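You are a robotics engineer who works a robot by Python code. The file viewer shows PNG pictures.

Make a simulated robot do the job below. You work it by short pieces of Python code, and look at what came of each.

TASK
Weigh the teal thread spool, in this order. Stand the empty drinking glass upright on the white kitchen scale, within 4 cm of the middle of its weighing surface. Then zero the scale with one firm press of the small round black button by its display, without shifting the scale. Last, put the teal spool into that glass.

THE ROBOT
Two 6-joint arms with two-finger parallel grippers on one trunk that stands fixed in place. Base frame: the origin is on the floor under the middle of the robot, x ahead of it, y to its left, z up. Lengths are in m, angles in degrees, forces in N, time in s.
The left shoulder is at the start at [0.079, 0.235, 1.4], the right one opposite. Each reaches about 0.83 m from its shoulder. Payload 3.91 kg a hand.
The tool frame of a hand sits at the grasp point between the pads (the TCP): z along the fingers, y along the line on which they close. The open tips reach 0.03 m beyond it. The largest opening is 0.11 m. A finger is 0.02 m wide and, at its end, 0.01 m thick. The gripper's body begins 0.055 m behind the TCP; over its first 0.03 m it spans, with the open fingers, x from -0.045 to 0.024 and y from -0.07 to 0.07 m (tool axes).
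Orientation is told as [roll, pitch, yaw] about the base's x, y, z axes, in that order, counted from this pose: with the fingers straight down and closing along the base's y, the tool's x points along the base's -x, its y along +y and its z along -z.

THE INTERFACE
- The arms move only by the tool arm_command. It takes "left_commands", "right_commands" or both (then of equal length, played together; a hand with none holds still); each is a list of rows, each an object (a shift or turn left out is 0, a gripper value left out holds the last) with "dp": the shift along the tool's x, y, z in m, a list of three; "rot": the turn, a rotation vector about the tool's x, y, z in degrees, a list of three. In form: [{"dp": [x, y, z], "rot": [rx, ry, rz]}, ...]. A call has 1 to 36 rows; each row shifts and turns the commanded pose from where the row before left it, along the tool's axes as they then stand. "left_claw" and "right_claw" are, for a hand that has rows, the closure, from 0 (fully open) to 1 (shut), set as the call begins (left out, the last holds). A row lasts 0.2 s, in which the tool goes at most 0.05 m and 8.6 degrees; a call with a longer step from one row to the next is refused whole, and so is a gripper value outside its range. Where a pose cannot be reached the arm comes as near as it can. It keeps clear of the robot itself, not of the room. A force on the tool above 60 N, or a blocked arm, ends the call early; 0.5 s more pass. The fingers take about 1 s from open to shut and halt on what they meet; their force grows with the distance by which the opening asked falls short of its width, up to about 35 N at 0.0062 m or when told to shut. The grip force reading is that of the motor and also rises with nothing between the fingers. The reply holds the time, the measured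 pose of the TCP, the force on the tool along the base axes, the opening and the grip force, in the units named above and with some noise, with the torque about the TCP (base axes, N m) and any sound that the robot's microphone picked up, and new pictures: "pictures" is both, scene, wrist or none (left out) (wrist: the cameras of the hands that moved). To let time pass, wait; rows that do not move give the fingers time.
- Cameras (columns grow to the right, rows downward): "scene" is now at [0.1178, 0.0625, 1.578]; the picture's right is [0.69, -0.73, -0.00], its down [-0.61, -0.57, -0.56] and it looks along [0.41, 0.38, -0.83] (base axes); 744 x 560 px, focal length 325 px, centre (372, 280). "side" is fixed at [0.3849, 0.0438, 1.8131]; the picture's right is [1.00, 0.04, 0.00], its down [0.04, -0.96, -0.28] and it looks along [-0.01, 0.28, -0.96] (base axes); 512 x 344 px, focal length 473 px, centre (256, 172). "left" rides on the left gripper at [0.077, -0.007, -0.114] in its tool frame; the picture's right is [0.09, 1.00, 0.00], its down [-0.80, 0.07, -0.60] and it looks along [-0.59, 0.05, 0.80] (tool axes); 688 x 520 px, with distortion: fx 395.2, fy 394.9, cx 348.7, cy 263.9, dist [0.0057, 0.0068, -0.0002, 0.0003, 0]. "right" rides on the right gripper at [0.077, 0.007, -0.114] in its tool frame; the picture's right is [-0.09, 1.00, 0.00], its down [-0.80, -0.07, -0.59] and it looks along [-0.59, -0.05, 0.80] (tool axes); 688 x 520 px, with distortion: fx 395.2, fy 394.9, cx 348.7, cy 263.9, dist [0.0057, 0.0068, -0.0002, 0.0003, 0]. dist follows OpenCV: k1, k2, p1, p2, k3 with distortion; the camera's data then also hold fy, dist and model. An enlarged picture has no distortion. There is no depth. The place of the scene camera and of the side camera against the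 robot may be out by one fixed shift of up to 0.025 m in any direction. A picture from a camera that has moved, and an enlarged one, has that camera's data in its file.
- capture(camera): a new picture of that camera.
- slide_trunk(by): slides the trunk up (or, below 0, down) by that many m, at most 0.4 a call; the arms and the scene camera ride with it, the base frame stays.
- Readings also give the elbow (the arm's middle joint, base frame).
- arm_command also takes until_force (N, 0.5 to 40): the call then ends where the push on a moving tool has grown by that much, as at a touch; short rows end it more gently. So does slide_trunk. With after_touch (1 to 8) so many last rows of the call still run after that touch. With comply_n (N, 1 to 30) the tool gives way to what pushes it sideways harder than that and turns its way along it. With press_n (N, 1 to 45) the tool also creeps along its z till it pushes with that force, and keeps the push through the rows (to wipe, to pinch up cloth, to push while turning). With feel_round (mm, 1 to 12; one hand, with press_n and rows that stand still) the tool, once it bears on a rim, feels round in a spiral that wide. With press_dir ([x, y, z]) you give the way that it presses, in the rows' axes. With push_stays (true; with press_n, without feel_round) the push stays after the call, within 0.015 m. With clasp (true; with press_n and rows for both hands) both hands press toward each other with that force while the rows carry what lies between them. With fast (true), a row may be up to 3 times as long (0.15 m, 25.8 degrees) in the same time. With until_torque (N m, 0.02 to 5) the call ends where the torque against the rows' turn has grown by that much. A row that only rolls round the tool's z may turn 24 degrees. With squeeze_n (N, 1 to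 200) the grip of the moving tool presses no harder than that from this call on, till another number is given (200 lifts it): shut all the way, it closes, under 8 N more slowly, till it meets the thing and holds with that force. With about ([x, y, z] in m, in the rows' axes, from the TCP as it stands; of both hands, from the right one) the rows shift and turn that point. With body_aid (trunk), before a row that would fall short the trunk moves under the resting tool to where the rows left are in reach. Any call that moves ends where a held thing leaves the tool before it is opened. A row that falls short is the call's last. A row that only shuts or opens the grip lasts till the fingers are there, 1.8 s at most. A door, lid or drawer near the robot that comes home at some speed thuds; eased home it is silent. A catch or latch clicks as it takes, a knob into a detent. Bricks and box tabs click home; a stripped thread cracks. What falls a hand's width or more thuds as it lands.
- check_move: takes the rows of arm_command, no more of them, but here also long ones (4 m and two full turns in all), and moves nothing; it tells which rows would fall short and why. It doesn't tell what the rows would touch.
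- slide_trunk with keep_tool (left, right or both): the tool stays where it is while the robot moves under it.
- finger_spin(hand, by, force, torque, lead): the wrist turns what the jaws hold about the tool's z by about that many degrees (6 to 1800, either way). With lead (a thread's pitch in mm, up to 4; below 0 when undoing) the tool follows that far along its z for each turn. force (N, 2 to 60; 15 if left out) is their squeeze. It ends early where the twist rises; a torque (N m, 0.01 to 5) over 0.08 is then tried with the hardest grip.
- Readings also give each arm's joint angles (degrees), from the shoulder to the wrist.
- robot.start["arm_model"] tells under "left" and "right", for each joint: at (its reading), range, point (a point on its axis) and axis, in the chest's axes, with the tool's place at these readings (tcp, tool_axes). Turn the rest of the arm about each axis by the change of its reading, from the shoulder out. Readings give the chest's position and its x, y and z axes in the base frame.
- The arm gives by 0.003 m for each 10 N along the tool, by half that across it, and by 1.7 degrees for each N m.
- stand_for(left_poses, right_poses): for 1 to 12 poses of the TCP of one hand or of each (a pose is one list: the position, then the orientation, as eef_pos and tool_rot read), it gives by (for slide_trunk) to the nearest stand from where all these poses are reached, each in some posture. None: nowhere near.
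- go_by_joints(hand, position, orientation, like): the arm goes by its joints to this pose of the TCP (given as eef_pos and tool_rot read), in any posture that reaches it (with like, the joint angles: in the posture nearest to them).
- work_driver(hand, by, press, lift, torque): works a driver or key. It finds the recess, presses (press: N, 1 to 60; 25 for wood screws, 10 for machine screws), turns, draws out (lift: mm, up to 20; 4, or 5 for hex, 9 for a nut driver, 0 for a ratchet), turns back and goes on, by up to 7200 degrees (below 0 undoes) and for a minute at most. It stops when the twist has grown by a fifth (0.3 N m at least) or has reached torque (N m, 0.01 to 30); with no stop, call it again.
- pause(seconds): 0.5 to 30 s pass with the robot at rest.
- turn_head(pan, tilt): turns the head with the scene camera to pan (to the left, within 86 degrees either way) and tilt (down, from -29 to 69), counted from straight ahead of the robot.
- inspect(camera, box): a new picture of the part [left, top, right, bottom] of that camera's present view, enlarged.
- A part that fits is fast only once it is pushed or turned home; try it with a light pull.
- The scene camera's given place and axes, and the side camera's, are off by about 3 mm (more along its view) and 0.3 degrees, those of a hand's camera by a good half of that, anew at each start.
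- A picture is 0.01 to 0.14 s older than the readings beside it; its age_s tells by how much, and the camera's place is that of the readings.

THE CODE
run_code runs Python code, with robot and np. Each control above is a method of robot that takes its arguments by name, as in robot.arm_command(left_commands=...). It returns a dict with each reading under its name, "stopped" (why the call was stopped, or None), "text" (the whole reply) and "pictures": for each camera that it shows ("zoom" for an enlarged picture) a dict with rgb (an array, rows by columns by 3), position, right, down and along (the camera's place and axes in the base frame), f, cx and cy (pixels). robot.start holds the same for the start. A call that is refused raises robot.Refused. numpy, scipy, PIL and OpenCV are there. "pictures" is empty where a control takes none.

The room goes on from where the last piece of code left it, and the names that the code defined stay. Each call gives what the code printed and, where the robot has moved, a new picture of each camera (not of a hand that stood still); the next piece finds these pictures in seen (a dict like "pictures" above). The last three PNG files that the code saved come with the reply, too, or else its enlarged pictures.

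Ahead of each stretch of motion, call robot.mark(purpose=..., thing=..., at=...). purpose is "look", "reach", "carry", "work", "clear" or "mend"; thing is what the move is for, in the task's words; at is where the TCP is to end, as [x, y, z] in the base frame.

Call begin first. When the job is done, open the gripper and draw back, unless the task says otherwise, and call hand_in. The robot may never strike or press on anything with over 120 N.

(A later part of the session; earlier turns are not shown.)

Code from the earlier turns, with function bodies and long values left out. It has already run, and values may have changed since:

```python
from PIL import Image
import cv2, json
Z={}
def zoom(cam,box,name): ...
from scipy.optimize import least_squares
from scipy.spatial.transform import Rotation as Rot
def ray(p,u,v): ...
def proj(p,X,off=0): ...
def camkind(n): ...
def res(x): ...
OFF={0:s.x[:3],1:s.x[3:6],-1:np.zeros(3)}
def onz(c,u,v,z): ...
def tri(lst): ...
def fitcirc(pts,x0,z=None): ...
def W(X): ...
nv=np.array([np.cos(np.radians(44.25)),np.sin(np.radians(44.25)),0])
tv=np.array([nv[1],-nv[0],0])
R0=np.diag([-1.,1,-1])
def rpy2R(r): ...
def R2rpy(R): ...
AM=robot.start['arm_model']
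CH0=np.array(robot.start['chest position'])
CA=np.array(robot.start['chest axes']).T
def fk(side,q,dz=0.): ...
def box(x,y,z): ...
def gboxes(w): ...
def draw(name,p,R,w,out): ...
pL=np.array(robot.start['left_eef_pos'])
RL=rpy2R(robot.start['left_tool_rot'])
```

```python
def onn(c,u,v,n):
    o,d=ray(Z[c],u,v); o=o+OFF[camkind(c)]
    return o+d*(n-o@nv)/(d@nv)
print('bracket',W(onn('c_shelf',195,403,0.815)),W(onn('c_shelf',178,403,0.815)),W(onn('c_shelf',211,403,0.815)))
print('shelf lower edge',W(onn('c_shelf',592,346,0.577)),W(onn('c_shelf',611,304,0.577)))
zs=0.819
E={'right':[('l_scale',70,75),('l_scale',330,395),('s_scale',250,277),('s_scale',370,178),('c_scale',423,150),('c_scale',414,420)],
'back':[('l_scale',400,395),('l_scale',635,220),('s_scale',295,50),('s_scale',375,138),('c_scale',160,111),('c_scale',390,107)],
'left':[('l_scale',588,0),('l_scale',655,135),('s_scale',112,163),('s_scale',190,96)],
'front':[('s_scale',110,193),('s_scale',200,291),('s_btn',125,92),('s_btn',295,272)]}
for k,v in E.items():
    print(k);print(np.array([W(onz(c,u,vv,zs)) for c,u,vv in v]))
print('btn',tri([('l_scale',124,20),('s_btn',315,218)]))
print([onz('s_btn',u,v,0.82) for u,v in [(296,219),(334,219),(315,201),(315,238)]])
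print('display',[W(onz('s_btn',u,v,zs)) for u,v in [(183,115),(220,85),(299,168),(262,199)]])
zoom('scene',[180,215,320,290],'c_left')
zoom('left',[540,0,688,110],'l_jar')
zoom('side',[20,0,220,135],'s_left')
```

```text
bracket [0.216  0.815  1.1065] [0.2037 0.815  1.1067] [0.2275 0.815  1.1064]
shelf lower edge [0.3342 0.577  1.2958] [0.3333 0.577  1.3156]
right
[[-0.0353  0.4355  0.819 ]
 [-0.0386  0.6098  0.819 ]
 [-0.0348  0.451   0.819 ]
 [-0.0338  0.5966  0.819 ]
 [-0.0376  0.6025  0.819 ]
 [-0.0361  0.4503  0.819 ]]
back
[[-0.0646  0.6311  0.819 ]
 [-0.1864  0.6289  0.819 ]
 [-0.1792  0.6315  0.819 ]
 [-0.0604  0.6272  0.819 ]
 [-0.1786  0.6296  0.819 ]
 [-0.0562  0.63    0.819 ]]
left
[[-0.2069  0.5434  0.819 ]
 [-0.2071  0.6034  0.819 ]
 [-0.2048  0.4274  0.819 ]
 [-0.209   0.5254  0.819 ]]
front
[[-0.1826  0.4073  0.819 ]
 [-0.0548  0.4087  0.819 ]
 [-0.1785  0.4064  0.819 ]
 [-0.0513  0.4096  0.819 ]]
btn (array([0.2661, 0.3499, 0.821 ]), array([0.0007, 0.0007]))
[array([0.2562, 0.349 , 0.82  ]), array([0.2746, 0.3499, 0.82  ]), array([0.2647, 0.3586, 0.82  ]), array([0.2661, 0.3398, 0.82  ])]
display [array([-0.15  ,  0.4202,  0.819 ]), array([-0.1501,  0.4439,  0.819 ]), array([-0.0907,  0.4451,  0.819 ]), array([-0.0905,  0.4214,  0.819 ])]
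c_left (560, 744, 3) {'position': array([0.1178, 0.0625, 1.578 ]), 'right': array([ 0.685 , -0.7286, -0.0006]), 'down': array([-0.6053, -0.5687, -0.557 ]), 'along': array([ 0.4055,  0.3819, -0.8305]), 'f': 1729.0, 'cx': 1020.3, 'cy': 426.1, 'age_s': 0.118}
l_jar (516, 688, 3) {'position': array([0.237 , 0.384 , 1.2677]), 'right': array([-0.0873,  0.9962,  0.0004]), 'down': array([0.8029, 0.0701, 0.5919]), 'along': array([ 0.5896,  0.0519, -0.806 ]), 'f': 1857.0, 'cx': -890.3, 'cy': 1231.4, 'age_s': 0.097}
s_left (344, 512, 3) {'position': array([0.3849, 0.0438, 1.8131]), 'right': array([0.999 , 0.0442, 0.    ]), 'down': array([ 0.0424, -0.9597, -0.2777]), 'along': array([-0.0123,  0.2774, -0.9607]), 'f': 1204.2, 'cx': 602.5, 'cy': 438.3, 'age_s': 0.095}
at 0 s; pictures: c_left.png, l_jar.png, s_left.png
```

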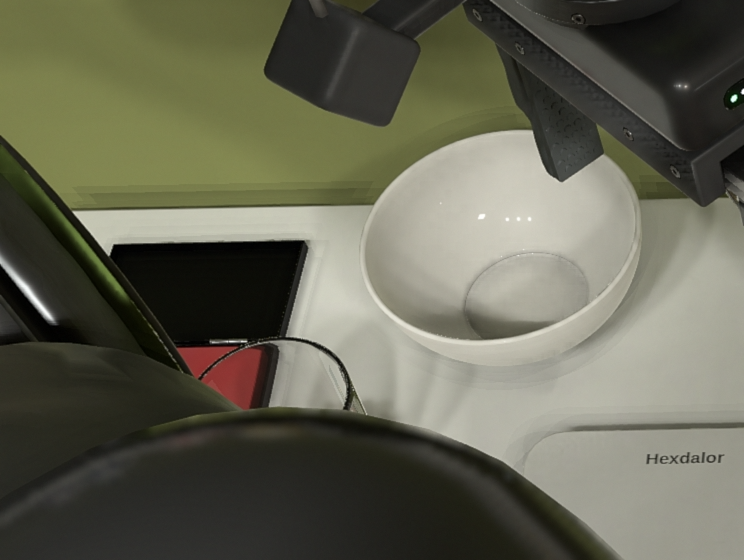

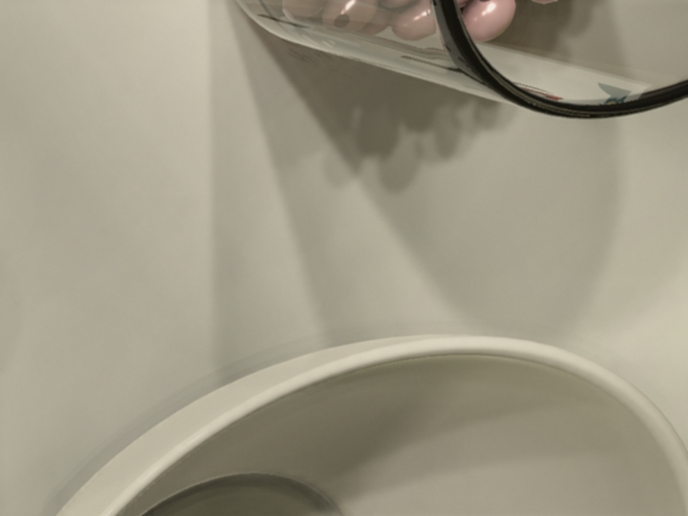

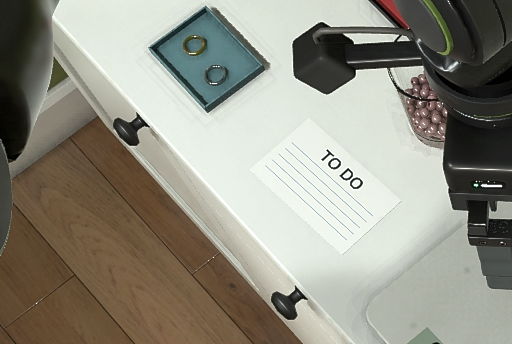

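```python
TZ=0.799
GL=np.array([0.6003,0.436]); SP=np.array([0.7459,0.3039])
def sd_cyl(P,c,r,z0,z1):
    d=np.hypot(P[:,0]-c[0],P[:,1]-c[1])-r; h=np.maximum(z0-P[:,2],P[:,2]-z1)
    return np.minimum(np.maximum(d,h),0)+np.hypot(np.maximum(d,0),np.maximum(h,0))
def sd_box(Q,lo,hi):
    d=np.maximum(np.array(lo)-Q,Q-np.array(hi))
    return np.linalg.norm(np.maximum(d,0),axis=1)+np.minimum(d.max(1),0)
print('cork',W(np.array([[0.7921,0.3012,0.826],[0.8334,0.258,.827],[0.7127,0.2249,.82]])), W(onz('s_spool2',182,318,0.826)),W(onz('s_spool2',324,186,0.826)),W(onz('c_glass',616,391,0.826)),W(onz('c_glass',591,267,0.826)),'spool',W(np.r_[SP,0]),'glass',W(np.r_[GL,0]))
def obst(P,glass=None):
    Q=np.c_[P@tv,P@nv,P[:,2]]
    D={'wall':0.815-Q[:,1],
    'shelf':sd_box(Q,[-1,0.577,1.294],[0.335,0.82,1.317]),
    'table':sd_box(Q,[-0.8,0.39,0],[0.422,0.82,TZ]),
    'jug':sd_cyl(P,(0.5047,0.507),0.056,TZ,1.01),
    'spout':sd_cyl(P,(0.529,0.461),0.012,0.985,1.011),
    'tin':sd_cyl(P,(0.685,0.3362),0.0378,TZ,0.873),
    'cork':sd_box(Q,[0.335,0.665,TZ],[0.40,0.78,0.828]),
    'box':sd_box(Q,[0.22,0.43,TZ],[0.38,0.58,0.84]),
    'sponge':sd_box(Q,[0.02,0.41,TZ],[0.09,0.52,0.835]),
    'bowl':sd_cyl(P,(0.39,0.64),0.085,TZ,0.88),
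    'jar':sd_cyl(P,(0.255,0.60),0.05,TZ,0.93),
    'scale':sd_box(Q,[-0.207,0.408,TZ],[-0.036,0.63,0.819]),
    }
    b=np.maximum(sd_box(Q,[0.2,0.6,1.10],[0.232,0.82,1.3]),-((Q[:,1]-0.80)+(Q[:,2]-1.10))/1.414)
    D['bracket']=b
    if glass is not None: D['glass']=sd_cyl(P,glass[:2],0.04,glass[2],glass[2]+0.092)
    return D
def gpts(w):
    P=[]
    for lo,hi in gboxes(w):
        g=[np.linspace(lo[i],hi[i],max(2,int((hi[i]-lo[i])/0.008)+1)) for i in range(3)]
        G=np.array(np.meshgrid(*g)).reshape(3,-1).T
        m=((np.abs(G-lo)<1e-9)|(np.abs(G-hi)<1e-9)).sum(1)>=1
        P.append(G[m])
    a=np.linspace(0,2*np.pi,20,endpoint=False)
    for z in (-.10,-.12,-.14): P.append(np.c_[.04*np.cos(a),.04*np.sin(a),a*0+z])
    return np.vstack(P)
_gp={}
def clear_hand(p,R,w,glass=None):
    k=round(w,3)
    if k not in _gp: _gp[k]=gpts(k)
    D=obst(_gp[k]@R.T+p,glass); return {a:b.min() for a,b in D.items()}
def clear_arm(pts,glass=None):
    S=[];r=[]
    for a,b,ra,rb in [(pts[1],pts[3],.065,.06),(pts[3],pts[5],.06,.045)]:
        for s in np.linspace(0,1,12): S.append(a+(b-a)*s); r.append(ra+(rb-ra)*s)
    S.append(pts[5]);r.append(.055)
    D=obst(np.array(S),glass); return {a:(b-np.array(r)).min() for a,b in D.items()}
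IDX=[0,1,3,4,5,6]
CORR={sd:np.array(robot.start[sd+'_eef_pos'])-fk(sd,robot.start[sd+'_joint angles'])[0] for sd in AM}
def ik(side,p,R,dz,q0):
    rg=np.array(AM[side]['range'])[IDX]
    def f(x):
        q=np.zeros(7);q[IDX]=x; T,Rt,_=fk(side,q,dz)
        return np.r_[(T+CORR[side]-p)*5,Rot.from_matrix(Rt@R.T).as_rotvec()]
    x0=np.clip(np.array(q0,float)[IDX],rg[:,0]+1e-3,rg[:,1]-1e-3)
    s=least_squares(f,x0,bounds=(rg[:,0],rg[:,1]),xtol=1e-6,ftol=1e-8,max_nfev=40)
    q=np.zeros(7);q[IDX]=s.x
    return q,np.abs(s.fun).max()
def pose(az,lean,roll=0,flip=False):
    # az: approach azimuth; lean: from vertical, fingers pointing toward az; camera behind/below unless flip
    R=Rot.from_euler('z',az,degrees=True).as_matrix()@Rot.from_euler('y',-lean,degrees=True).as_matrix()@Rot.from_euler('x',roll,degrees=True).as_matrix()@R0
    return R@np.diag([-1,-1,1]) if flip else R
def mn(d,skip=()):
    k=min((a for a in d if a not in skip),key=lambda a:d[a]); return k,round(float(d[k]),4)
print('GLASS')
for flip in (False,True):
  for az in range(0,181,15):
    row=[]
    for lean in (0,15,30,45,60):
        R=pose(az,lean,0,flip); p=np.r_[GL,0.868]-R[:,2]*0.008
        row.append(mn(clear_hand(p,R,0.10)))
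    print(flip,az,row)
print('SPOOL')
for flip in (False,True):
  for az in range(-60,151,15):
    row=[]
    for lean in (0,15,30,45,60):
        R=pose(az,lean,0,flip); p=np.r_[SP,0.829]-R[:,2]*0.02
        wr=p-R[:,2]*0.19
        row.append((mn(clear_hand(p,R,0.045),('table',)),round(np.hypot(wr[0]-.084,wr[1]-.238),3)))
    print(flip,az,' '.join(f'{a[0][0]:>6s} {a[0][1]:7.4f} {a[1]:.3f} |' for a in row))
```

```text
cork [[0.337  0.7776 0.826 ]
 [0.3967 0.777  0.827 ]
 [0.3362 0.6674 0.82  ]] [0.3359 0.661  0.826 ] [0.3377 0.7768 0.826 ] [0.3339 0.6637 0.826 ] [0.3363 0.7781 0.826 ] spool [0.3028 0.7463 0.    ] glass [0.1066 0.7342 0.    ]
GLASS
False 0 [('spout', 0.0014), ('jug', -0.0091), ('jug', -0.0303), ('jug', -0.0408), ('jug', -0.0409)]
False 15 [('jug', 0.0064), ('jug', -0.0122), ('jug', -0.0187), ('jug', -0.0228), ('jug', -0.0265)]
False 30 [('jug', -0.0008), ('jug', -0.0092), ('jug', -0.0126), ('jug', -0.0127), ('jug', -0.0127)]
False 45 [('jug', -0.004), ('jug', -0.0042), ('jug', -0.0042), ('jug', -0.0041), ('jug', -0.0025)]
False 60 [('jug', -0.0037), ('jug', -0.0023), ('jug', -0.0015), ('jug', -0.0014), ('jug', -0.0011)]
False 75 [('jug', -0.0017), ('jug', 0.0013), ('jug', 0.0002), ('jug', -0.001), ('jug', -0.0016)]
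False 90 [('jug', 0.0055), ('jug', 0.0101), ('jug', 0.0065), ('jug', 0.0041), ('jug', 0.0029)]
False 105 [('spout', 0.0118), ('wall', 0.0197), ('wall', 0.0188), ('tin', 0.0087), ('tin', -0.004)]
False 120 [('jug', 0.0111), ('wall', 0.0161), ('wall', 0.0164), ('tin', 0.0007), ('tin', -0.0234)]
False 135 [('spout', 0.0145), ('wall', 0.0144), ('wall', 0.0142), ('tin', 0.0007), ('tin', -0.0234)]
False 150 [('wall', 0.0137), ('wall', 0.0093), ('wall', 0.0054), ('wall', 0.0015), ('tin', -0.0046)]
False 165 [('wall', 0.0056), ('wall', -0.0128), ('wall', -0.0263), ('wall', -0.034), ('wall', -0.0353)]
False 180 [('wall', -0.0119), ('wall', -0.0377), ('wall', -0.0566), ('wall', -0.0674), ('wall', -0.0692)]
True 0 [('wall', -0.0119), ('jug', -0.0091), ('jug', -0.0303), ('jug', -0.0408), ('jug', -0.0409)]
True 15 [('wall', -0.0231), ('jug', -0.0122), ('jug', -0.0187), ('jug', -0.0228), ('jug', -0.0265)]
True 30 [('wall', -0.0272), ('jug', -0.0092), ('jug', -0.0126), ('jug', -0.0127), ('jug', -0.0127)]
True 45 [('wall', -0.0244), ('jug', -0.0042), ('jug', -0.0042), ('jug', -0.0041), ('jug', -0.0025)]
True 60 [('wall', -0.0235), ('jug', -0.0023), ('jug', -0.0015), ('jug', -0.0014), ('jug', -0.0011)]
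True 75 [('wall', -0.0156), ('jug', 0.0013), ('jug', 0.0002), ('jug', -0.001), ('jug', -0.0016)]
True 90 [('wall', -0.0011), ('jug', 0.0101), ('jug', 0.0065), ('jug', 0.0041), ('jug', 0.0029)]
True 105 [('jug', -0.007), ('jug', -0.0027), ('wall', 0.0188), ('tin', 0.0152), ('tin', 0.0008)]
True 120 [('jug', -0.029), ('jug', -0.0057), ('wall', 0.0164), ('tin', 0.0149), ('tin', -0.0034)]
True 135 [('jug', -0.029), ('jug', -0.0057), ('wall', 0.0142), ('wall', 0.0141), ('tin', -0.002)]
True 150 [('jug', -0.029), ('spout', -0.0067), ('wall', 0.0054), ('wall', 0.0015), ('tin', -0.0034)]
True 165 [('jug', -0.0237), ('spout', -0.0067), ('wall', -0.0056), ('wall', -0.0151), ('wall', -0.0213)]
True 180 [('spout', 0.0014), ('spout', 0.001), ('wall', -0.0119), ('wall', -0.0287), ('wall', -0.042)]
SPOOL
False -60   wall  0.0085 0.665 |    tin -0.0020 0.645 |    tin -0.0093 0.629 |    tin -0.0190 0.619 |    tin -0.0278 0.613 |
False -45   wall  0.0123 0.665 |    tin  0.0055 0.632 |    tin -0.0045 0.604 |    tin -0.0143 0.583 |    tin -0.0261 0.568 |
False -30   wall  0.0082 0.665 |    tin  0.0105 0.622 |    tin -0.0016 0.583 |    tin -0.0089 0.551 |    tin -0.0273 0.528 |
False -15   cork  0.0070 0.665 |   cork  0.0051 0.615 |    tin -0.0029 0.568 |    tin -0.0143 0.529 |    tin -0.0273 0.499 |
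False 0   cork  0.0019 0.665 |   cork  0.0004 0.611 |    tin -0.0093 0.561 |    tin -0.0171 0.518 |    tin -0.0278 0.485 |
False 15   cork -0.0010 0.665 |    tin -0.0060 0.612 |    tin -0.0134 0.562 |    tin -0.0190 0.519 |    tin -0.0278 0.487 |
False 30    tin -0.0041 0.665 |    tin -0.0103 0.616 |    tin -0.0144 0.571 |    tin -0.0158 0.533 |    box -0.0194 0.505 |
False 45    tin -0.0070 0.665 |    tin -0.0084 0.624 |    tin -0.0084 0.588 |    tin -0.0084 0.558 |    box -0.0194 0.537 |
False 60    tin -0.0053 0.665 |    tin -0.0054 0.635 |    tin -0.0054 0.610 |    tin -0.0054 0.591 |    box -0.0194 0.578 |
False 75    tin -0.0068 0.665 |    tin -0.0061 0.648 |    tin -0.0049 0.636 |    tin -0.0031 0.628 |    tin -0.0031 0.625 |
False 90    tin -0.0054 0.665 |    tin -0.0030 0.662 |    tin -0.0038 0.663 |    tin -0.0041 0.667 |    tin -0.0038 0.672 |
False 105    tin  0.0008 0.665 |    tin  0.0013 0.676 |    tin  0.0000 0.690 |    tin -0.0004 0.705 |    tin  0.0000 0.717 |
False 120   wall  0.0085 0.665 |    tin  0.0086 0.689 |    tin  0.0071 0.715 |    tin  0.0067 0.739 |   cork  0.0019 0.758 |
False 135   wall  0.0123 0.665 |   wall  0.0119 0.701 |   wall  0.0116 0.736 |   wall  0.0113 0.768 |   cork  0.0061 0.793 |
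False 150   wall  0.0082 0.665 |   wall  0.0000 0.710 |   wall -0.0072 0.753 |   wall -0.0129 0.791 |   wall -0.0167 0.820 |
True -60   wall  0.0085 0.665 |    tin -0.0020 0.645 |    tin -0.0093 0.629 |    tin -0.0190 0.619 |    tin -0.0278 0.613 |
True -45   wall  0.0123 0.665 |    tin  0.0055 0.632 |    tin -0.0045 0.604 |    tin -0.0157 0.583 |    tin -0.0261 0.568 |
True -30   wall  0.0082 0.665 |    tin  0.0105 0.622 |    tin -0.0016 0.583 |    tin -0.0188 0.551 |    tin -0.0273 0.528 |
True -15   wall -0.0065 0.665 |   cork  0.0051 0.615 |    tin -0.0029 0.568 |    tin -0.0173 0.529 |    tin -0.0273 0.499 |
True 0   wall -0.0240 0.665 |   cork  0.0004 0.611 |    tin -0.0093 0.561 |    tin -0.0171 0.518 |    tin -0.0278 0.485 |
True 15   wall -0.0352 0.665 |    tin -0.0060 0.612 |    tin -0.0134 0.562 |    tin -0.0190 0.519 |    tin -0.0278 0.487 |
True 30   wall -0.0393 0.665 |    tin -0.0103 0.616 |    tin -0.0144 0.571 |    tin -0.0158 0.533 |    tin -0.0158 0.505 |
True 45   wall -0.0365 0.665 |    tin -0.0084 0.624 |    tin -0.0084 0.588 |    tin -0.0084 0.558 |    tin -0.0084 0.537 |
True 60   wall -0.0357 0.665 |    tin -0.0054 0.635 |    tin -0.0054 0.610 |    tin -0.0054 0.591 |    tin -0.0053 0.578 |
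True 75   wall -0.0277 0.665 |    tin -0.0061 0.648 |    tin -0.0049 0.636 |    tin -0.0031 0.628 |    tin -0.0031 0.625 |
True 90   wall -0.0132 0.665 |    tin -0.0030 0.662 |    tin -0.0038 0.663 |    tin -0.0041 0.667 |    tin -0.0038 0.672 |
True 105    tin  0.0008 0.665 |    tin  0.0013 0.676 |    tin  0.0000 0.690 |    tin -0.0004 0.705 |    tin  0.0000 0.717 |
True 120   wall  0.0085 0.665 |    tin  0.0086 0.689 |    tin  0.0071 0.715 |    tin  0.0067 0.739 |   cork  0.0002 0.758 |
True 135   wall  0.0123 0.665 |   wall  0.0119 0.701 |   wall  0.0116 0.736 |   wall  0.0113 0.768 |   cork  0.0002 0.793 |
True 150   wall  0.0082 0.665 |   wall  0.0000 0.710 |   wall -0.0072 0.753 |   wall -0.0129 0.791 |   wall -0.0167 0.820 |
at 0 s; pictures: none, as the robot has not moved
```

```python
qL0=np.array(robot.start['left_joint angles'])
best=[]
for az in range(-50,-9,5):
  for lean in (10,15,18,21,24):
    for roll in (-10,-5,0,5,10):
        R=pose(az,lean,roll); p=np.r_[SP,0.831]-R[:,2]*0.02
        wr=p-R[:,2]*0.19
        c=mn(clear_hand(p,R,0.045),('table',))
        d=np.linalg.norm(wr-np.array([.084,.238,1.18]))
        if d<0.632 and c[1]>0.006: best.append((c[1],c[0],az,lean,roll,round(d,3)))
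for b in sorted(best,reverse=True)[:25]: print(b)
PL=np.array([0.296,0.458]); BT=np.array([0.2660,0.3498,0.821])
for dz in (-0.18,-0.22,-0.26):
    print('dz',dz)
    for nm,R,tgt,back in [('glass',pose(108,20),np.r_[GL,0.868],0.008),('place108',pose(108,20),np.r_[PL,0.888],.008),('place70',pose(70,20),np.r_[PL,0.888],.008),('place45',pose(45,20),np.r_[PL,0.888],.008),
        ('btn70',pose(70,0),BT,.03),('btn45',pose(45,0),BT,.03),('btn45up',pose(45,0),BT+[0,0,.1],.03),('spool',pose(-30,18),np.r_[SP,.831],.02),('spoolup',pose(-30,18),np.r_[SP,.9],.02),('drop',pose(0,0),np.r_[PL,0.85],.03),('dropup',pose(0,0),np.r_[PL,0.96],.03)]:
        p=tgt-R[:,2]*back
        q,e=ik('left',p,R,dz,qL0); _,_,pts=fk('left',q,dz)
        print(nm,q.round(0),round(e,4),'elbow',pts[3].round(3),mn(clear_arm(pts)))
```

```text
(0.0142, 'cork', -35, 10, 10, np.float64(0.631))
(0.0124, 'tin', -40, 10, 10, np.float64(0.631))
(0.0119, 'cork', -30, 10, 10, np.float64(0.632))
(0.0114, 'tin', -35, 15, 10, np.float64(0.619))
(0.0112, 'cork', -30, 15, 5, np.float64(0.628))
(0.0108, 'cork', -30, 15, 10, np.float64(0.619))
(0.0101, 'tin', -35, 15, 5, np.float64(0.63))
(0.01, 'tin', -30, 18, 5, np.float64(0.621))
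(0.0096, 'tin', -45, 10, 10, np.float64(0.631))
(0.0091, 'tin', -30, 18, 0, np.float64(0.632))
(0.0091, 'tin', -35, 18, 10, np.float64(0.612))
(0.0089, 'cork', -25, 15, 5, np.float64(0.627))
(0.0087, 'tin', -25, 18, 0, np.float64(0.628))
(0.0087, 'cork', -25, 15, 10, np.float64(0.619))
(0.0086, 'tin', -30, 18, 10, np.float64(0.611))
(0.0082, 'tin', -25, 18, 5, np.float64(0.619))
(0.0081, 'tin', -40, 15, 10, np.float64(0.62))
(0.0074, 'tin', -30, 21, 5, np.float64(0.614))
(0.0074, 'tin', -35, 18, 5, np.float64(0.623))
(0.0073, 'tin', -25, 21, -5, np.float64(0.631))
(0.0072, 'tin', -50, 10, 10, np.float64(0.632))
(0.007, 'tin', -35, 21, 10, np.float64(0.606))
(0.0068, 'tin', -25, 18, 10, np.float64(0.611))
(0.0068, 'cork', -20, 15, 5, np.float64(0.626))
(0.0067, 'cork', -20, 18, 0, np.float64(0.625))
dz -0.18
glass [  41.   25.    0.   63.    2. -110.  101.] 0.0 elbow [0.332 0.354 0.999] ('spout', 0.0409)
place108 [ -10.   56.    0.  129.   43. -115.  134.] 0.0212 elbow [0.052 0.525 1.027] ('jar', 0.108)
place70 [ -18.   61.    0.  135.   38. -101.  101.] 0.0 elbow [0.019 0.538 1.055] ('jar', 0.1329)
place45 [-27.  71.   0. 136.  40. -81.  84.] 0.0 elbow [0.003 0.562 1.121] ('jar', 0.1498)
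btn70 [ -16.   39.    0.  136.   41. -111.   95.] 0.0 elbow [0.006 0.452 0.955] ('table', 0.1113)
btn45 [ -16.   39.    0.  136.   41. -111.   70.] 0.0 elbow [0.006 0.452 0.955] ('table', 0.1112)
btn45up [  -7.   64.    0.  144.   71. -107.   93.] 0.0313 elbow [0.071 0.548 1.064] ('jar', 0.1329)
spool [ 57.  19.   0.  29.  27. -73. -37.] 0.0 elbow [0.398 0.302 1.065] ('wall', 0.0378)
spoolup [ 57.  21.   0.  42.  28. -85. -32.] 0.0 elbow [0.397 0.313 1.069] ('bracket', -0.0013)
drop [-21.  72.   0. 123.  65. -82.  27.] 0.0 elbow [0.028 0.566 1.12 ] ('jar', 0.1197)
dropup [-24. 107.   0. 128.  89. -65.  36.] 0.0622 elbow [0.099 0.571 1.315] ('shelf', 0.0358)
dz -0.22
glass [  43.   26.    0.   67.    3. -115.  100.] 0.0082 elbow [0.339 0.361 0.971] ('spout', 0.0352)
place108 [  -8.   65.    0.  133.   54. -115.  141.] 0.0182 elbow [0.068 0.552 1.034] ('jar', 0.0984)
place70 [-18.  74.   0. 139.  48. -97. 111.] 0.0 elbow [0.04  0.569 1.084] ('jar', 0.1323)
place45 [-33.  93.   0. 139.  46. -68. 100.] 0.0 elbow [0.051 0.583 1.202] ('shelf', 0.1027)
btn70 [ -13.   47.    0.  141.   51. -112.  105.] 0.0 elbow [0.029 0.49  0.946] ('table', 0.0891)
btn45 [ -13.   47.    0.  141.   51. -112.   80.] 0.0 elbow [0.029 0.49  0.946] ('table', 0.0891)
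btn45up [ -4.  78.   0. 144.  84. -97.  97.] 0.0531 elbow [0.089 0.576 1.106] ('shelf', 0.1417)
spool [ 56.  20.   0.  38.  27. -80. -34.] 0.0 elbow [0.396 0.309 1.024] ('wall', 0.0378)
spoolup [ 58.  22.   0.  46.  28. -90. -30.] 0.0 elbow [0.402 0.318 1.04 ] ('bracket', -0.0013)
drop [-25.  88.   0. 126.  75. -72.  32.] 0.0 elbow [0.05  0.583 1.169] ('jar', 0.1196)
dropup [-15. 107.   0. 128.  95. -75.  35.] 0.1017 elbow [0.1   0.57  1.278] ('shelf', 0.0442)
dz -0.26
glass [  45.   28.    0.   67.    5. -115.   99.] 0.0757 elbow [0.348 0.368 0.946] ('spout', 0.0271)
place108 [  -5.   74.    0.  135.   64. -115.  147.] 0.006 elbow [0.085 0.57  1.04 ] ('jar', 0.0906)
place70 [-21.  94.   0. 141.  59. -83. 122.] 0.0 elbow [0.071 0.583 1.165] ('shelf', 0.1153)
place45 [-33. 107.   0. 142.  51. -65. 110.] 0.0412 elbow [0.097 0.571 1.232] ('shelf', 0.0652)
btn70 [  -9.   58.    0.  144.   64. -110.  115.] 0.0146 elbow [0.057 0.529 0.953] ('jar', 0.0866)
btn45 [  -9.   58.    0.  144.   64. -110.   90.] 0.0146 elbow [0.057 0.529 0.952] ('jar', 0.0866)
btn45up [-22. 127.   0. 144.  99. -48.  96.] 0.0604 elbow [0.143 0.517 1.337] ('shelf', 0.0558)
spool [ 57.  21.   0.  44.  28. -87. -31.] 0.0 elbow [0.398 0.315 0.991] ('wall', 0.0378)
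spoolup [ 61.  23.   0.  49.  29. -95. -29.] 0.0 elbow [0.408 0.321 1.016] ('bracket', -0.0013)
drop [-31. 107.   0. 128.  85. -57.  36.] 0.0269 elbow [0.098 0.571 1.233] ('shelf', 0.0645)
dropup [ -5. 107.   0. 127. 101. -84.  35.] 0.1314 elbow [0.101 0.569 1.241] ('shelf', 0.058)
at 0 s; pictures: none, as the robot has not moved
```

```python
for dz in (-0.10,-0.13,-0.15,-0.17):
    print('dz',dz)
    for nm,R,tgt,back in [('glass',pose(108,20),np.r_[GL,0.868],0.008),('glassup',pose(108,20),np.r_[GL-0.06*nv[:2],0.92],0.008),('place90',pose(90,20),np.r_[PL,0.888],.008),('place70',pose(70,20),np.r_[PL,0.888],.008),('place70up',pose(70,20),np.r_[PL,0.888],.08),
        ('btn45',pose(45,0),BT,.03),('btn45up',pose(45,0),BT+[0,0,.05],.03),('spool',pose(-30,17,3),np.r_[SP,.831],.02),('drop',pose(0,0),np.r_[PL,0.85],.03),('dropup',pose(0,0),np.r_[PL,0.95],.03),('dropup-30',pose(-30,0),np.r_[PL,0.95],.03),('dropup-30,8',pose(-30,8),np.r_[PL,0.95],.03)]:
        p=tgt-R[:,2]*back
        q,e=ik('left',p,R,dz,qL0); _,_,pts=fk('left',q,dz)
        print(nm,q.round(0),round(e,4),'elbow',pts[3].round(3),mn(clear_arm(pts)))
def P6(p,R): return [float(a) for a in np.r_[p,R2rpy(R)]]
poses=[P6(tgt-R[:,2]*b,R) for R,tgt,b in [(pose(108,20),np.r_[GL,0.868],0.008),(pose(70,20),np.r_[PL,0.888],.008),(pose(45,0),BT,.03),(pose(-30,17,3),np.r_[SP,.831],.02),(pose(0,0),np.r_[PL,0.95],.03)]]
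print(robot.stand_for(left_poses=poses)['text'])
```

```text
dz -0.1
glass [ 39.  21.   0.  51.   0. -96. 102.] 0.0 elbow [0.328 0.338 1.067] ('bracket', 0.0482)
glassup [  32.   20.    0.   76.   -1. -114.  104.] 0.0 elbow [0.293 0.335 1.035] ('bracket', 0.0538)
place90 [ -15.   40.    0.  123.   20. -106.  103.] 0.0 elbow [0.013 0.458 1.039] ('jug', 0.1454)
place70 [-20.  43.   0. 125.  21. -96.  86.] 0.0 elbow [-0.01   0.469  1.055] ('jar', 0.1551)
place70up [ -17.   51.    0.  137.   30. -107.   96.] 0.0 elbow [0.01  0.504 1.087] ('shelf', 0.1469)
btn45 [ -20.   27.    0.  125.   27. -102.   56.] 0.0 elbow [-0.023  0.389  1.002] ('scale', 0.1618)
btn45up [ -18.   34.    0.  132.   35. -108.   64.] 0.0 elbow [-0.008  0.426  1.019] ('scale', 0.1812)
spool [ 60.  16.   0.   7.  26. -52. -42.] 0.0384 elbow [0.41  0.279 1.16 ] ('wall', 0.0586)
drop [-18.  53.   0. 114.  50. -87.  15.] 0.0 elbow [0.008 0.512 1.099] ('jar', 0.1197)
dropup [-22.  79.   0. 125.  70. -78.  30.] 0.0 elbow [0.037 0.577 1.239] ('shelf', 0.0774)
dropup-30 [-22.  79.   0. 125.  70. -78.  -0.] 0.0 elbow [0.037 0.577 1.239] ('shelf', 0.0774)
dropup-30,8 [-36.  94.   0. 125.  73. -50.   3.] 0.0 elbow [0.05  0.582 1.329] ('shelf', 0.0546)
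dz -0.13
glass [  40.   23.    0.   56.    1. -102.  102.] 0.0 elbow [0.328 0.345 1.04 ] ('bracket', 0.0482)
glassup [  33.   21.    0.   79.    0. -115.  104.] 0.0465 elbow [0.296 0.342 1.01 ] ('bracket', 0.0594)
place90 [ -14.   45.    0.  127.   26. -109.  107.] 0.0 elbow [0.022 0.481 1.028] ('jar', 0.1362)
place70 [-19.  49.   0. 129.  26. -99.  91.] 0.0 elbow [-0.001  0.494  1.049] ('jar', 0.1463)
place70up [ -16.   59.    0.  141.   38. -108.  104.] 0.0 elbow [0.027 0.532 1.093] ('shelf', 0.1469)
btn45 [ -19.   31.    0.  129.   31. -106.   60.] 0.0 elbow [-0.015  0.41   0.981] ('scale', 0.146)
btn45up [ -16.   39.    0.  136.   41. -111.   70.] 0.0 elbow [0.006 0.452 1.005] ('table', 0.1578)
spool [ 63.  17.   0.   7.  26. -56. -41.] 0.0026 elbow [0.417 0.28  1.145] ('wall', 0.0481)
drop [-19.  59.   0. 118.  56. -87.  19.] 0.0 elbow [0.014 0.533 1.099] ('jar', 0.1197)
dropup [-27.  94.   0. 127.  78. -66.  34.] 0.0 elbow [0.062 0.583 1.293] ('shelf', 0.0539)
dropup-30 [-27.  94.   0. 127.  78. -66.   4.] 0.0 elbow [0.062 0.583 1.294] ('shelf', 0.0539)
dropup-30,8 [-40. 107.   0. 127.  78. -42.   7.] 0.0385 elbow [0.096 0.572 1.36 ] ('shelf', 0.0353)
dz -0.15
glass [  40.   23.    0.   59.    2. -105.  101.] 0.0 elbow [0.329 0.349 1.023] ('spout', 0.0456)
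glassup [  33.   22.    0.   81.    1. -115.  103.] 0.082 elbow [0.297 0.347 0.994] ('bracket', 0.0635)
place90 [ -14.   49.    0.  129.   30. -111.  110.] 0.0 elbow [0.029 0.497 1.024] ('jar', 0.1276)
place70 [ -19.   53.    0.  132.   31. -100.   95.] 0.0 elbow [0.006 0.511 1.048] ('jar', 0.14)
place70up [ -15.   65.    0.  142.   44. -107.  109.] 0.0 elbow [0.038 0.55  1.104] ('shelf', 0.1468)
btn45 [ -18.   34.    0.  132.   35. -108.   64.] 0.0 elbow [-0.008  0.426  0.969] ('scale', 0.1354)
btn45up [ -15.   43.    0.  139.   46. -112.   75.] 0.0 elbow [0.017 0.47  0.999] ('table', 0.1458)
spool [ 57.  17.   0.  23.  24. -66. -37.] 0.0 elbow [0.4   0.291 1.095] ('wall', 0.0474)
drop [-19.  64.   0. 120.  59. -86.  22.] 0.0 elbow [0.019 0.547 1.104] ('jar', 0.1197)
dropup [-33. 107.   0. 127.  84. -55.  36.] 0.0142 elbow [0.097 0.571 1.342] ('shelf', 0.0341)
dropup-30 [-33. 107.   0. 127.  84. -55.   6.] 0.0143 elbow [0.097 0.571 1.342] ('shelf', 0.0341)
dropup-30,8 [-36. 107.   0. 127.  81. -48.   7.] 0.0663 elbow [0.097 0.571 1.342] ('shelf', 0.0361)
dz -0.17
glass [  40.   24.    0.   62.    2. -108.  101.] 0.0 elbow [0.331 0.352 1.007] ('spout', 0.0424)
glassup [  34.   23.    0.   83.    3. -115.  103.] 0.1194 elbow [0.299 0.353 0.978] ('bracket', 0.0673)
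place90 [ -13.   53.    0.  131.   35. -112.  114.] 0.0 elbow [0.036 0.514 1.023] ('jar', 0.1196)
place70 [ -18.   58.    0.  134.   35. -101.   99.] 0.0 elbow [0.015 0.529 1.052] ('jar', 0.1349)
place70up [ -14.   72.    0.  144.   50. -105.  114.] 0.0002 elbow [0.05  0.566 1.122] ('shelf', 0.1468)
btn45 [ -17.   37.    0.  135.   39. -110.   68.] 0.0 elbow [0.001 0.443 0.959] ('table', 0.1193)
btn45up [ -13.   47.    0.  141.   51. -112.   80.] 0.0 elbow [0.029 0.49  0.996] ('jar', 0.1382)
spool [ 56.  18.   0.  30.  23. -71. -35.] 0.0 elbow [0.395 0.296 1.068] ('wall', 0.0474)
drop [-20.  69.   0. 122.  63. -84.  25.] 0.0 elbow [0.025 0.56  1.114] ('jar', 0.1197)
dropup [-28. 107.   0. 128.  87. -60.  36.] 0.0392 elbow [0.098 0.571 1.324] ('shelf', 0.036)
dropup-30 [-28. 107.   0. 128.  87. -60.   6.] 0.0392 elbow [0.098 0.571 1.324] ('shelf', 0.036)
dropup-30,8 [-31. 107.   0. 128.  84. -53.   7.] 0.0948 elbow [0.098 0.571 1.323] ('shelf', 0.0381)
by: None
at 0 s; pictures: scene, side
```

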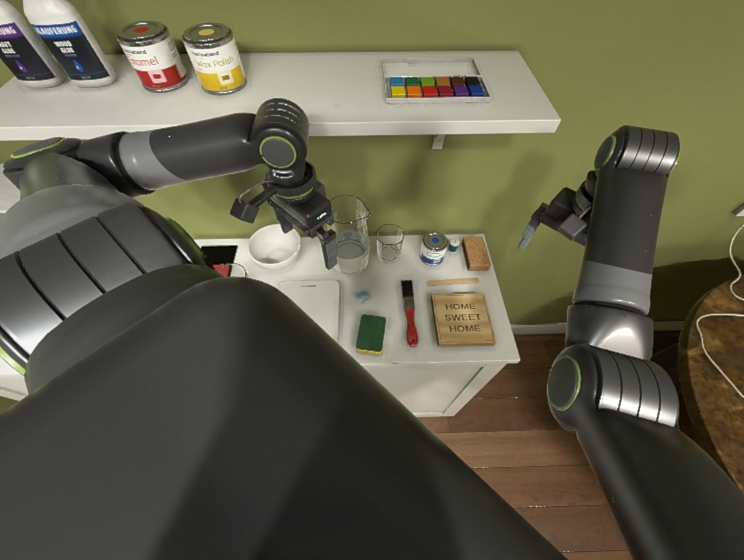

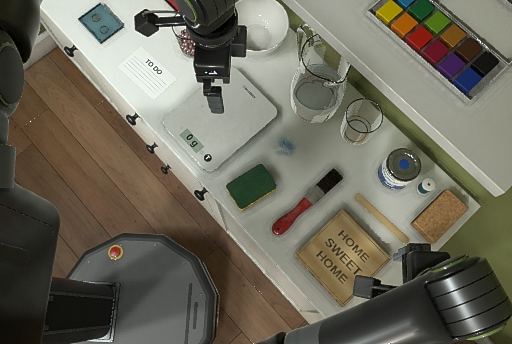

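```python
from scipy.interpolate import PchipInterpolator, CubicSpline
from scipy.spatial.transform import RotationSpline
def path(wps,vmax=0.036,wmax=7.5,ease=(1,1),minrows=2):
    P=np.array([w[0] for w in wps],float); Rs=Rot.from_matrix(np.array([w[1] for w in wps]))
    seg=[max(np.linalg.norm(P[i+1]-P[i])/vmax,np.degrees((Rs[i].inv()*Rs[i+1]).magnitude())/wmax,1e-3) for i in range(len(P)-1)]
    T=np.r_[0,np.cumsum(seg)]
    fp=PchipInterpolator(T,P)
    yaw=[];rest=[]
    E=np.array([R2rpy(w[1]) for w in wps]); E[:,2]=np.degrees(np.unwrap(np.radians(E[:,2])))
    fe=PchipInterpolator(T,E)
    s=np.linspace(0,T[-1],400); pp=fp(s); RR=Rot.from_matrix(np.array([rpy2R(e) for e in fe(s)]))
    c=np.maximum(np.linalg.norm(np.diff(pp,axis=0),axis=1)/vmax,np.degrees((RR[:-1].inv()*RR[1:]).magnitude())/wmax)
    L=np.r_[0,np.cumsum(c)]
    n=max(minrows,int(np.ceil(L[-1])))
    while True:
        v=np.ones(n)
        for i in range(n):
            if ease[0]: v[i]=min(v[i],(i+1)/2.6)
            if ease[1]: v[i]=min(v[i],(n-i)/3.2)
        if v.sum()>=L[-1]: break
        n+=1
    u=np.interp(np.cumsum(v)/v.sum()*L[-1],L,s)
    return [(fp(a),rpy2R(fe(a))) for a in u]
def torows(p,R,ps):
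    rows=[]
    for p2,R2 in ps:
        rows.append({'dp':[float(a) for a in R.T@(p2-p)],'rot':[float(a) for a in Rot.from_matrix(R.T@R2).as_rotvec(degrees=True)]})
        p,R=p2,R2
    return rows
def sim(ps,dz,q,w,glass=None,held=None,skip=(),verbose=True):
    for i,(p,R) in enumerate(ps):
        q,e=ik('left',p,R,dz,q); pts=fk('left',q,dz)[2]
        ww=w[i] if hasattr(w,'__len__') else w
        s=f'{i} {p.round(3)} q{q[IDX].round(0)} e{e:.3f} hand{mn(clear_hand(p,R,ww,glass),skip)} arm{mn(clear_arm(pts,glass))}'
        if held is not None: s+=f' held{mn({a:b.min() for a,b in obst(held@R.T+p,glass).items()},skip)}'
        if verbose: print(s)
    return q
DZ=-0.07
Rg=pose(108,20); pg=np.r_[GL,0.866]-Rg[:,2]*0.006
a108=np.array([np.cos(np.radians(108)),np.sin(np.radians(108)),0])
pre=pg-a108*0.05+[0,0,0.062]
p0=pL+[0,0,DZ]
wps=[(p0,RL),(np.array([0.45,0.335,1.0]),pose(45,22)),(np.array([0.56,0.345,0.95]),pose(88,24)),(pre,Rg)]
ps1=path(wps)
q=sim(ps1,DZ,qL0,0.105,glass=np.r_[GL,TZ])
ps2=path([(pre,Rg),(pg,Rg)],vmax=0.015)
q=sim(ps2,DZ,q,0.105,glass=np.r_[GL,TZ])
a=np.linspace(0,2*np.pi,24,endpoint=False)
GP=np.vstack([np.c_[r*np.cos(a)+GL[0],r*np.sin(a)+GL[1],a*0+z] for r,z in [(0.035,TZ),(0.0375,TZ+.046),(0.04,TZ+.092)]])
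heldG=(GP-pg)@Rg
AZP=65
Rp=pose(AZP,20); pp_=np.r_[PL,0.866+0.020]-Rp[:,2]*0.006
wps=[(pg,Rg),(pg+[0,-0.003,0.022],Rg),(np.array([0.565,0.375,0.915]),pose(92,20)),(np.array([0.47,0.36,0.925]),pose(75,20)),(np.array([0.355,0.41,0.925]),pose(67,20)),(pp_+[0,0,0.015],Rp)]
ps3=path(wps,vmax=0.03)
q=sim(ps3,DZ,q,0.078,held=heldG)
```

```text
0 [0.322 0.385 1.078] q[  -2.   70.  136.   73. -102.   46.] e0.000 hand('shelf', 0.0858) arm('shelf', 0.036)
1 [0.337 0.376 1.068] q[   0.   62.  136.   66. -107.   48.] e0.000 hand('shelf', 0.0942) arm('shelf', 0.0438)
2 [0.355 0.365 1.056] q[   2.   53.  136.   56. -112.   50.] e0.000 hand('shelf', 0.1054) arm('shelf', 0.0554)
3 [0.374 0.356 1.044] q[   3.   44.  135.   45. -115.   50.] e0.008 hand('jug', 0.1052) arm('shelf', 0.0669)
4 [0.392 0.347 1.032] q[   4.   37.  134.   34. -115.   49.] e0.024 hand('jug', 0.0991) arm('shelf', 0.0782)
5 [0.412 0.341 1.021] q[   5.   29.  131.   22. -115.   47.] e0.036 hand('jug', 0.0942) arm('shelf', 0.0903)
6 [0.431 0.336 1.01 ] q[   7.   21.  127.    9. -115.   46.] e0.036 hand('jug', 0.0896) arm('shelf', 0.0998)
7 [0.451 0.335 1.   ] q[  10.   16.  122.    0. -115.   47.] e0.023 hand('jug', 0.0851) arm('shelf', 0.1014)
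8 [0.47  0.335 0.99 ] q[  13.   14.  116.   -5. -115.   51.] e0.008 hand('jug', 0.0814) arm('shelf', 0.0993)
9 [0.488 0.336 0.981] q[  16.   12.  110.   -9. -114.   57.] e0.000 hand('jug', 0.0791) arm('shelf', 0.0987)
10 [0.505 0.338 0.972] q[  19.   11.  104.  -11. -113.   63.] e0.000 hand('jug', 0.0781) arm('shelf', 0.1005)
11 [0.523 0.34  0.964] q[  22.   11.   98.  -13. -113.   70.] e0.000 hand('glass', 0.073) arm('bracket', 0.1012)
12 [0.541 0.342 0.957] q[  25.   11.   91.  -14. -112.   77.] e0.000 hand('glass', 0.0595) arm('bracket', 0.093)
13 [0.56  0.345 0.95 ] q[  29.   11.   83.  -13. -111.   85.] e0.000 hand('glass', 0.0484) arm('bracket', 0.0827)
14 [0.579 0.354 0.944] q[  33.   13.   74.  -11. -109.   92.] e0.000 hand('glass', 0.0376) arm('bracket', 0.0664)
15 [0.598 0.369 0.938] q[  37.   15.   65.   -7. -106.   99.] e0.000 hand('glass', 0.0293) arm('bracket', 0.0453)
16 [0.61  0.381 0.935] q[  41.   17.   58.   -4. -104.  103.] e0.000 hand('glass', 0.0274) arm('bracket', 0.0301)
17 [0.616 0.386 0.934] q[  42.   18.   54.   -3. -102.  105.] e0.000 hand('glass', 0.0281) arm('bracket', 0.0225)
0 [0.615 0.39  0.93 ] q[  42.   18.   53.   -3. -101.  104.] e0.000 hand('glass', 0.0244) arm('bracket', 0.0243)
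1 [0.613 0.396 0.922] q[  42.   18.   52.   -2. -100.  104.] e0.000 hand('glass', 0.0183) arm('bracket', 0.0279)
2 [0.611 0.403 0.911] q[ 41.  19.  51.  -2. -98. 104.] e0.000 hand('glass', 0.0145) arm('bracket', 0.0326)
3 [0.608 0.411 0.901] q[ 41.  19.  49.  -1. -96. 104.] e0.000 hand('glass', 0.0129) arm('bracket', 0.0372)
4 [0.606 0.419 0.891] q[ 40.  20.  47.  -1. -93. 104.] e0.000 hand('glass', 0.0125) arm('bracket', 0.0419)
5 [0.603 0.427 0.881] q[ 40.  20.  45.  -1. -91. 103.] e0.000 hand('glass', 0.0125) arm('bracket', 0.0463)
6 [0.602 0.432 0.875] q[ 40.  20.  44.  -1. -90. 103.] e0.000 hand('glass', 0.0125) arm('bracket', 0.0492)
7 [0.601 0.434 0.872] q[ 40.  20.  43.  -1. -89. 103.] e0.000 hand('glass', 0.0125) arm('bracket', 0.0507)
0 [0.601 0.433 0.883] q[ 40.  21.  46.  -0. -92. 103.] e0.000 hand('jug', 0.0265) arm('bracket', 0.0433) held('table', 0.0109)
1 [0.599 0.424 0.9  ] q[ 38.  20.  52.  -1. -96. 102.] e0.000 hand('jug', 0.0328) arm('bracket', 0.0377) held('jug', 0.028)
2 [0.586 0.399 0.909] q[  34.   18.   63.   -2. -101.   97.] e0.000 hand('spout', 0.0403) arm('bracket', 0.0543) held('table', 0.0369)
3 [0.57  0.378 0.914] q[  30.   16.   72.   -4. -104.   92.] e0.000 hand('tin', 0.0438) arm('bracket', 0.074) held('table', 0.0422)
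4 [0.544 0.369 0.919] q[  25.   15.   82.   -5. -106.   85.] e0.000 hand('spout', 0.056) arm('bracket', 0.0916) held('jug', 0.0464)
5 [0.517 0.364 0.922] q[  20.   15.   91.   -5. -108.   80.] e0.000 hand('jug', 0.0609) arm('bracket', 0.1085) held('jug', 0.0459)
6 [0.489 0.361 0.925] q[  15.   15.   99.   -5. -109.   76.] e0.000 hand('jug', 0.0669) arm('bracket', 0.1247) held('jug', 0.0494)
7 [0.46  0.361 0.925] q[  11.   15.  105.   -5. -110.   73.] e0.000 hand('sponge', 0.0695) arm('scale', 0.1331) held('sponge', 0.033)
8 [0.433 0.368 0.925] q[   6.   16.  110.   -3. -110.   71.] e0.000 hand('sponge', 0.0673) arm('scale', 0.1349) held('sponge', 0.0219)
9 [0.407 0.379 0.925] q[   2.   19.  115.    1. -110.   71.] e0.000 hand('scale', 0.0745) arm('scale', 0.14) held('sponge', 0.0182)
10 [0.382 0.394 0.925] q[  -3.   23.  118.    5. -108.   72.] e0.000 hand('sponge', 0.0738) arm('jug', 0.1469) held('sponge', 0.0211)
11 [0.358 0.408 0.925] q[  -7.   28.  121.    9. -106.   74.] e0.000 hand('sponge', 0.0736) arm('jug', 0.1527) held('scale', 0.0334)
12 [0.334 0.424 0.922] q[ -12.   33.  123.   13. -102.   76.] e0.000 hand('scale', 0.0716) arm('jug', 0.1595) held('scale', 0.0305)
13 [0.314 0.439 0.915] q[-17.  37. 123.  16. -97.  78.] e0.000 hand('scale', 0.0645) arm('jug', 0.1645) held('scale', 0.0235)
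14 [0.301 0.45  0.909] q[-20.  39. 123.  18. -93.  79.] e0.000 hand('scale', 0.0589) arm('jug', 0.1679) held('scale', 0.0178)
15 [0.295 0.456 0.907] q[-21.  41. 123.  19. -91.  79.] e0.000 hand('jar', 0.0554) arm('jar', 0.1678) held('scale', 0.015)
at 0 s; pictures: none, as the robot has not moved
```

```python
pg=np.r_[GL,0.870]
pre=pg-a108*0.052+[0,0,0.058]
def approach(p0,R0_): return path([(p0,R0_),(np.array([0.385,0.355,1.03]),pose(20,19)),(np.array([0.46,0.335,0.985]),pose(48,28)),(np.array([0.56,0.345,0.945]),pose(88,25)),(pre,Rg)])
ps1=approach(p0,RL)
q=sim(ps1,DZ,qL0,0.105,glass=np.r_[GL,TZ])
print(robot.check_move(left_commands=torows(pL,RL,[(p-[0,0,DZ],R) for p,R in ps1+[(pg,Rg)]]))['text'])
```

```text
0 [0.322 0.386 1.077] q[  -2.   70.  137.   73. -101.   45.] e0.000 hand('shelf', 0.0866) arm('shelf', 0.0376)
1 [0.336 0.378 1.066] q[  -2.   64.  137.   65. -103.   47.] e0.000 hand('shelf', 0.0967) arm('shelf', 0.0485)
2 [0.354 0.368 1.052] q[  -1.   54.  137.   54. -107.   48.] e0.000 hand('jug', 0.1093) arm('shelf', 0.0639)
3 [0.373 0.36  1.038] q[   1.   44.  137.   41. -111.   46.] e0.000 hand('jug', 0.0994) arm('shelf', 0.0791)
4 [0.393 0.352 1.025] q[   2.   34.  135.   27. -114.   44.] e0.000 hand('jug', 0.0919) arm('shelf', 0.0922)
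5 [0.411 0.346 1.013] q[   3.   25.  132.   14. -114.   41.] e0.000 hand('jug', 0.0871) arm('shelf', 0.1047)
6 [0.429 0.34  1.002] q[   5.   18.  128.    2. -112.   40.] e0.000 hand('jug', 0.0841) arm('shelf', 0.1151)
7 [0.448 0.336 0.991] q[   7.   13.  123.   -7. -110.   42.] e0.000 hand('jug', 0.0819) arm('shelf', 0.1213)
8 [0.467 0.335 0.982] q[  10.   10.  118.  -13. -109.   47.] e0.000 hand('jug', 0.0792) arm('shelf', 0.1212)
9 [0.485 0.336 0.973] q[  13.    9.  111.  -16. -109.   53.] e0.000 hand('jug', 0.0773) arm('shelf', 0.1189)
10 [0.503 0.337 0.966] q[  17.    9.  105.  -17. -110.   60.] e0.000 hand('jug', 0.0767) arm('shelf', 0.1167)
11 [0.521 0.339 0.959] q[  20.    9.   98.  -18. -110.   68.] e0.000 hand('glass', 0.0706) arm('bracket', 0.1153)
12 [0.54  0.341 0.952] q[  24.   10.   91.  -17. -110.   76.] e0.000 hand('glass', 0.0569) arm('bracket', 0.1033)
13 [0.558 0.345 0.946] q[  28.   10.   83.  -15. -110.   84.] e0.000 hand('glass', 0.0455) arm('bracket', 0.0898)
14 [0.578 0.353 0.939] q[  33.   12.   74.  -12. -108.   92.] e0.000 hand('glass', 0.0344) arm('bracket', 0.0719)
15 [0.597 0.369 0.933] q[  37.   15.   64.   -7. -105.   99.] e0.000 hand('glass', 0.0255) arm('bracket', 0.05)
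16 [0.61 0.38 0.93] q[  40.   17.   57.   -4. -103.  103.] e0.000 hand('glass', 0.0237) arm('bracket', 0.0343)
17 [0.616 0.387 0.928] q[  42.   17.   53.   -3. -101.  105.] e0.000 hand('glass', 0.0249) arm('bracket', 0.0265)
every row is in reach
at 0 s; pictures: scene, side
```

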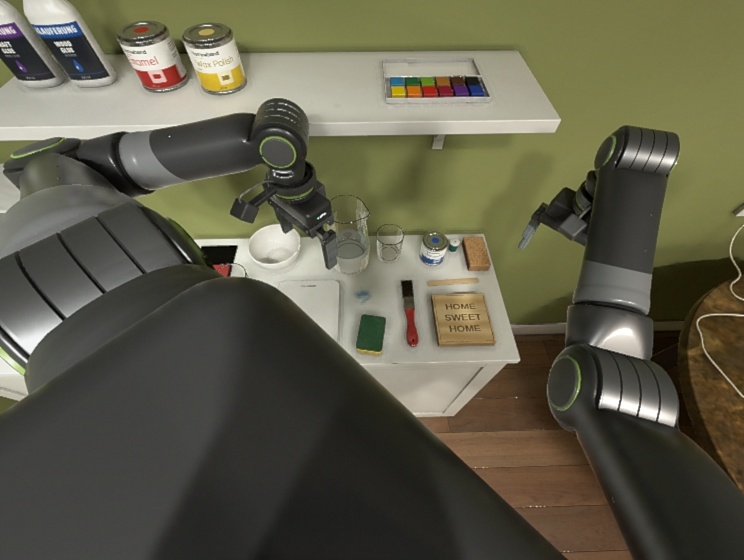

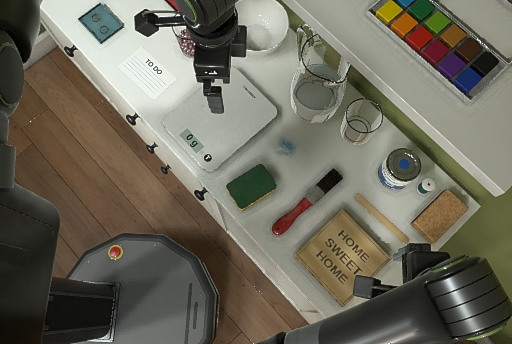

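```python
def cur(r): return np.array(r['left_eef_pos']),rpy2R(r['left_tool_rot'])
def L(a): return [float(x) for x in a]
robot.mark(purpose='reach',thing='empty drinking glass',at=L(pg))
r=robot.slide_trunk(by=DZ)
print(r['text'])
p,R=cur(r)
ps=approach(p,R)
r=robot.arm_command(left_commands=torows(p,R,ps),left_claw=0.04)
print(r['text']); print('aim',pre,R2rpy(Rg))
```

```text
clock: 1.4
left_eef_pos: [0.315, 0.3885, 1.0839]
left_tool_rot: [-0.1, 0.0, 0.0]
left_contact_force: [1.1, -0.4, 0.4]
left_moment: [0.03, 0.03, -0.01]
left_opening: 0.1099
left_finger_force: 0.0
left_joint angles: [-2.7, 73.6, 0.0, 136.3, 76.5, -99.9, 44.0]
left_elbow: [0.0901, 0.5701, 1.2299]
right_eef_pos: [0.5981, 0.0496, 1.0708]
right_tool_rot: [-0.1, 0.1, 0.0]
right_contact_force: [-0.9, 0.5, -0.5]
right_moment: [0.02, 0.01, 0.01]
right_opening: 0.1098
right_finger_force: 0.1
right_joint angles: [58.3, -19.8, 0.0, 59.5, -5.1, -115.1, 26.5]
right_elbow: [0.3527, -0.0763, 1.1618]
trunk travel left (down, up): [-0.825, 0.115]
chest position: [0.0052, 0.0024, 1.3295]
chest axes: [[1.0, 0.0, -0.0036], [0.0, 1.0, -0.0026], [0.0036, 0.0026, 1.0]]
head pan, tilt: [43.2, 55.9]
clock: 6.2
left_eef_pos: [0.6142, 0.386, 0.926]
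left_tool_rot: [0.0, -19.8, 108.2]
left_contact_force: [0.7, -0.2, 0.7]
left_moment: [0.0, 0.02, 0.01]
left_opening: 0.1061
left_finger_force: 0.0
left_joint angles: [41.5, 17.6, 0.0, 54.2, -2.5, -101.4, 104.7]
left_elbow: [0.3376, 0.3143, 1.0987]
right_eef_pos: [0.5976, 0.0482, 1.0705]
right_tool_rot: [-0.1, 0.1, 0.0]
right_contact_force: [0.6, 0.0, 0.9]
right_moment: [-0.01, -0.01, 0.0]
right_opening: 0.1098
right_finger_force: 0.1
right_joint angles: [58.2, -20.1, 0.0, 59.8, -5.5, -115.3, 26.5]
right_elbow: [0.3503, -0.0757, 1.1591]
left joints allow a turn about the tool's z of: [270.0, -60.0]
trunk travel left (down, up): [-0.825, 0.115]
chest position: [0.0076, 0.0026, 1.3302]
chest axes: [[1.0, 0.0, -0.0051], [0.0, 1.0, -0.0016], [0.0051, 0.0016, 1.0]]
head pan, tilt: [43.2, 55.9]
aim [0.6164 0.3865 0.928 ] [  0. -20. 108.]
at 6 s; pictures: scene, right, left, side
```

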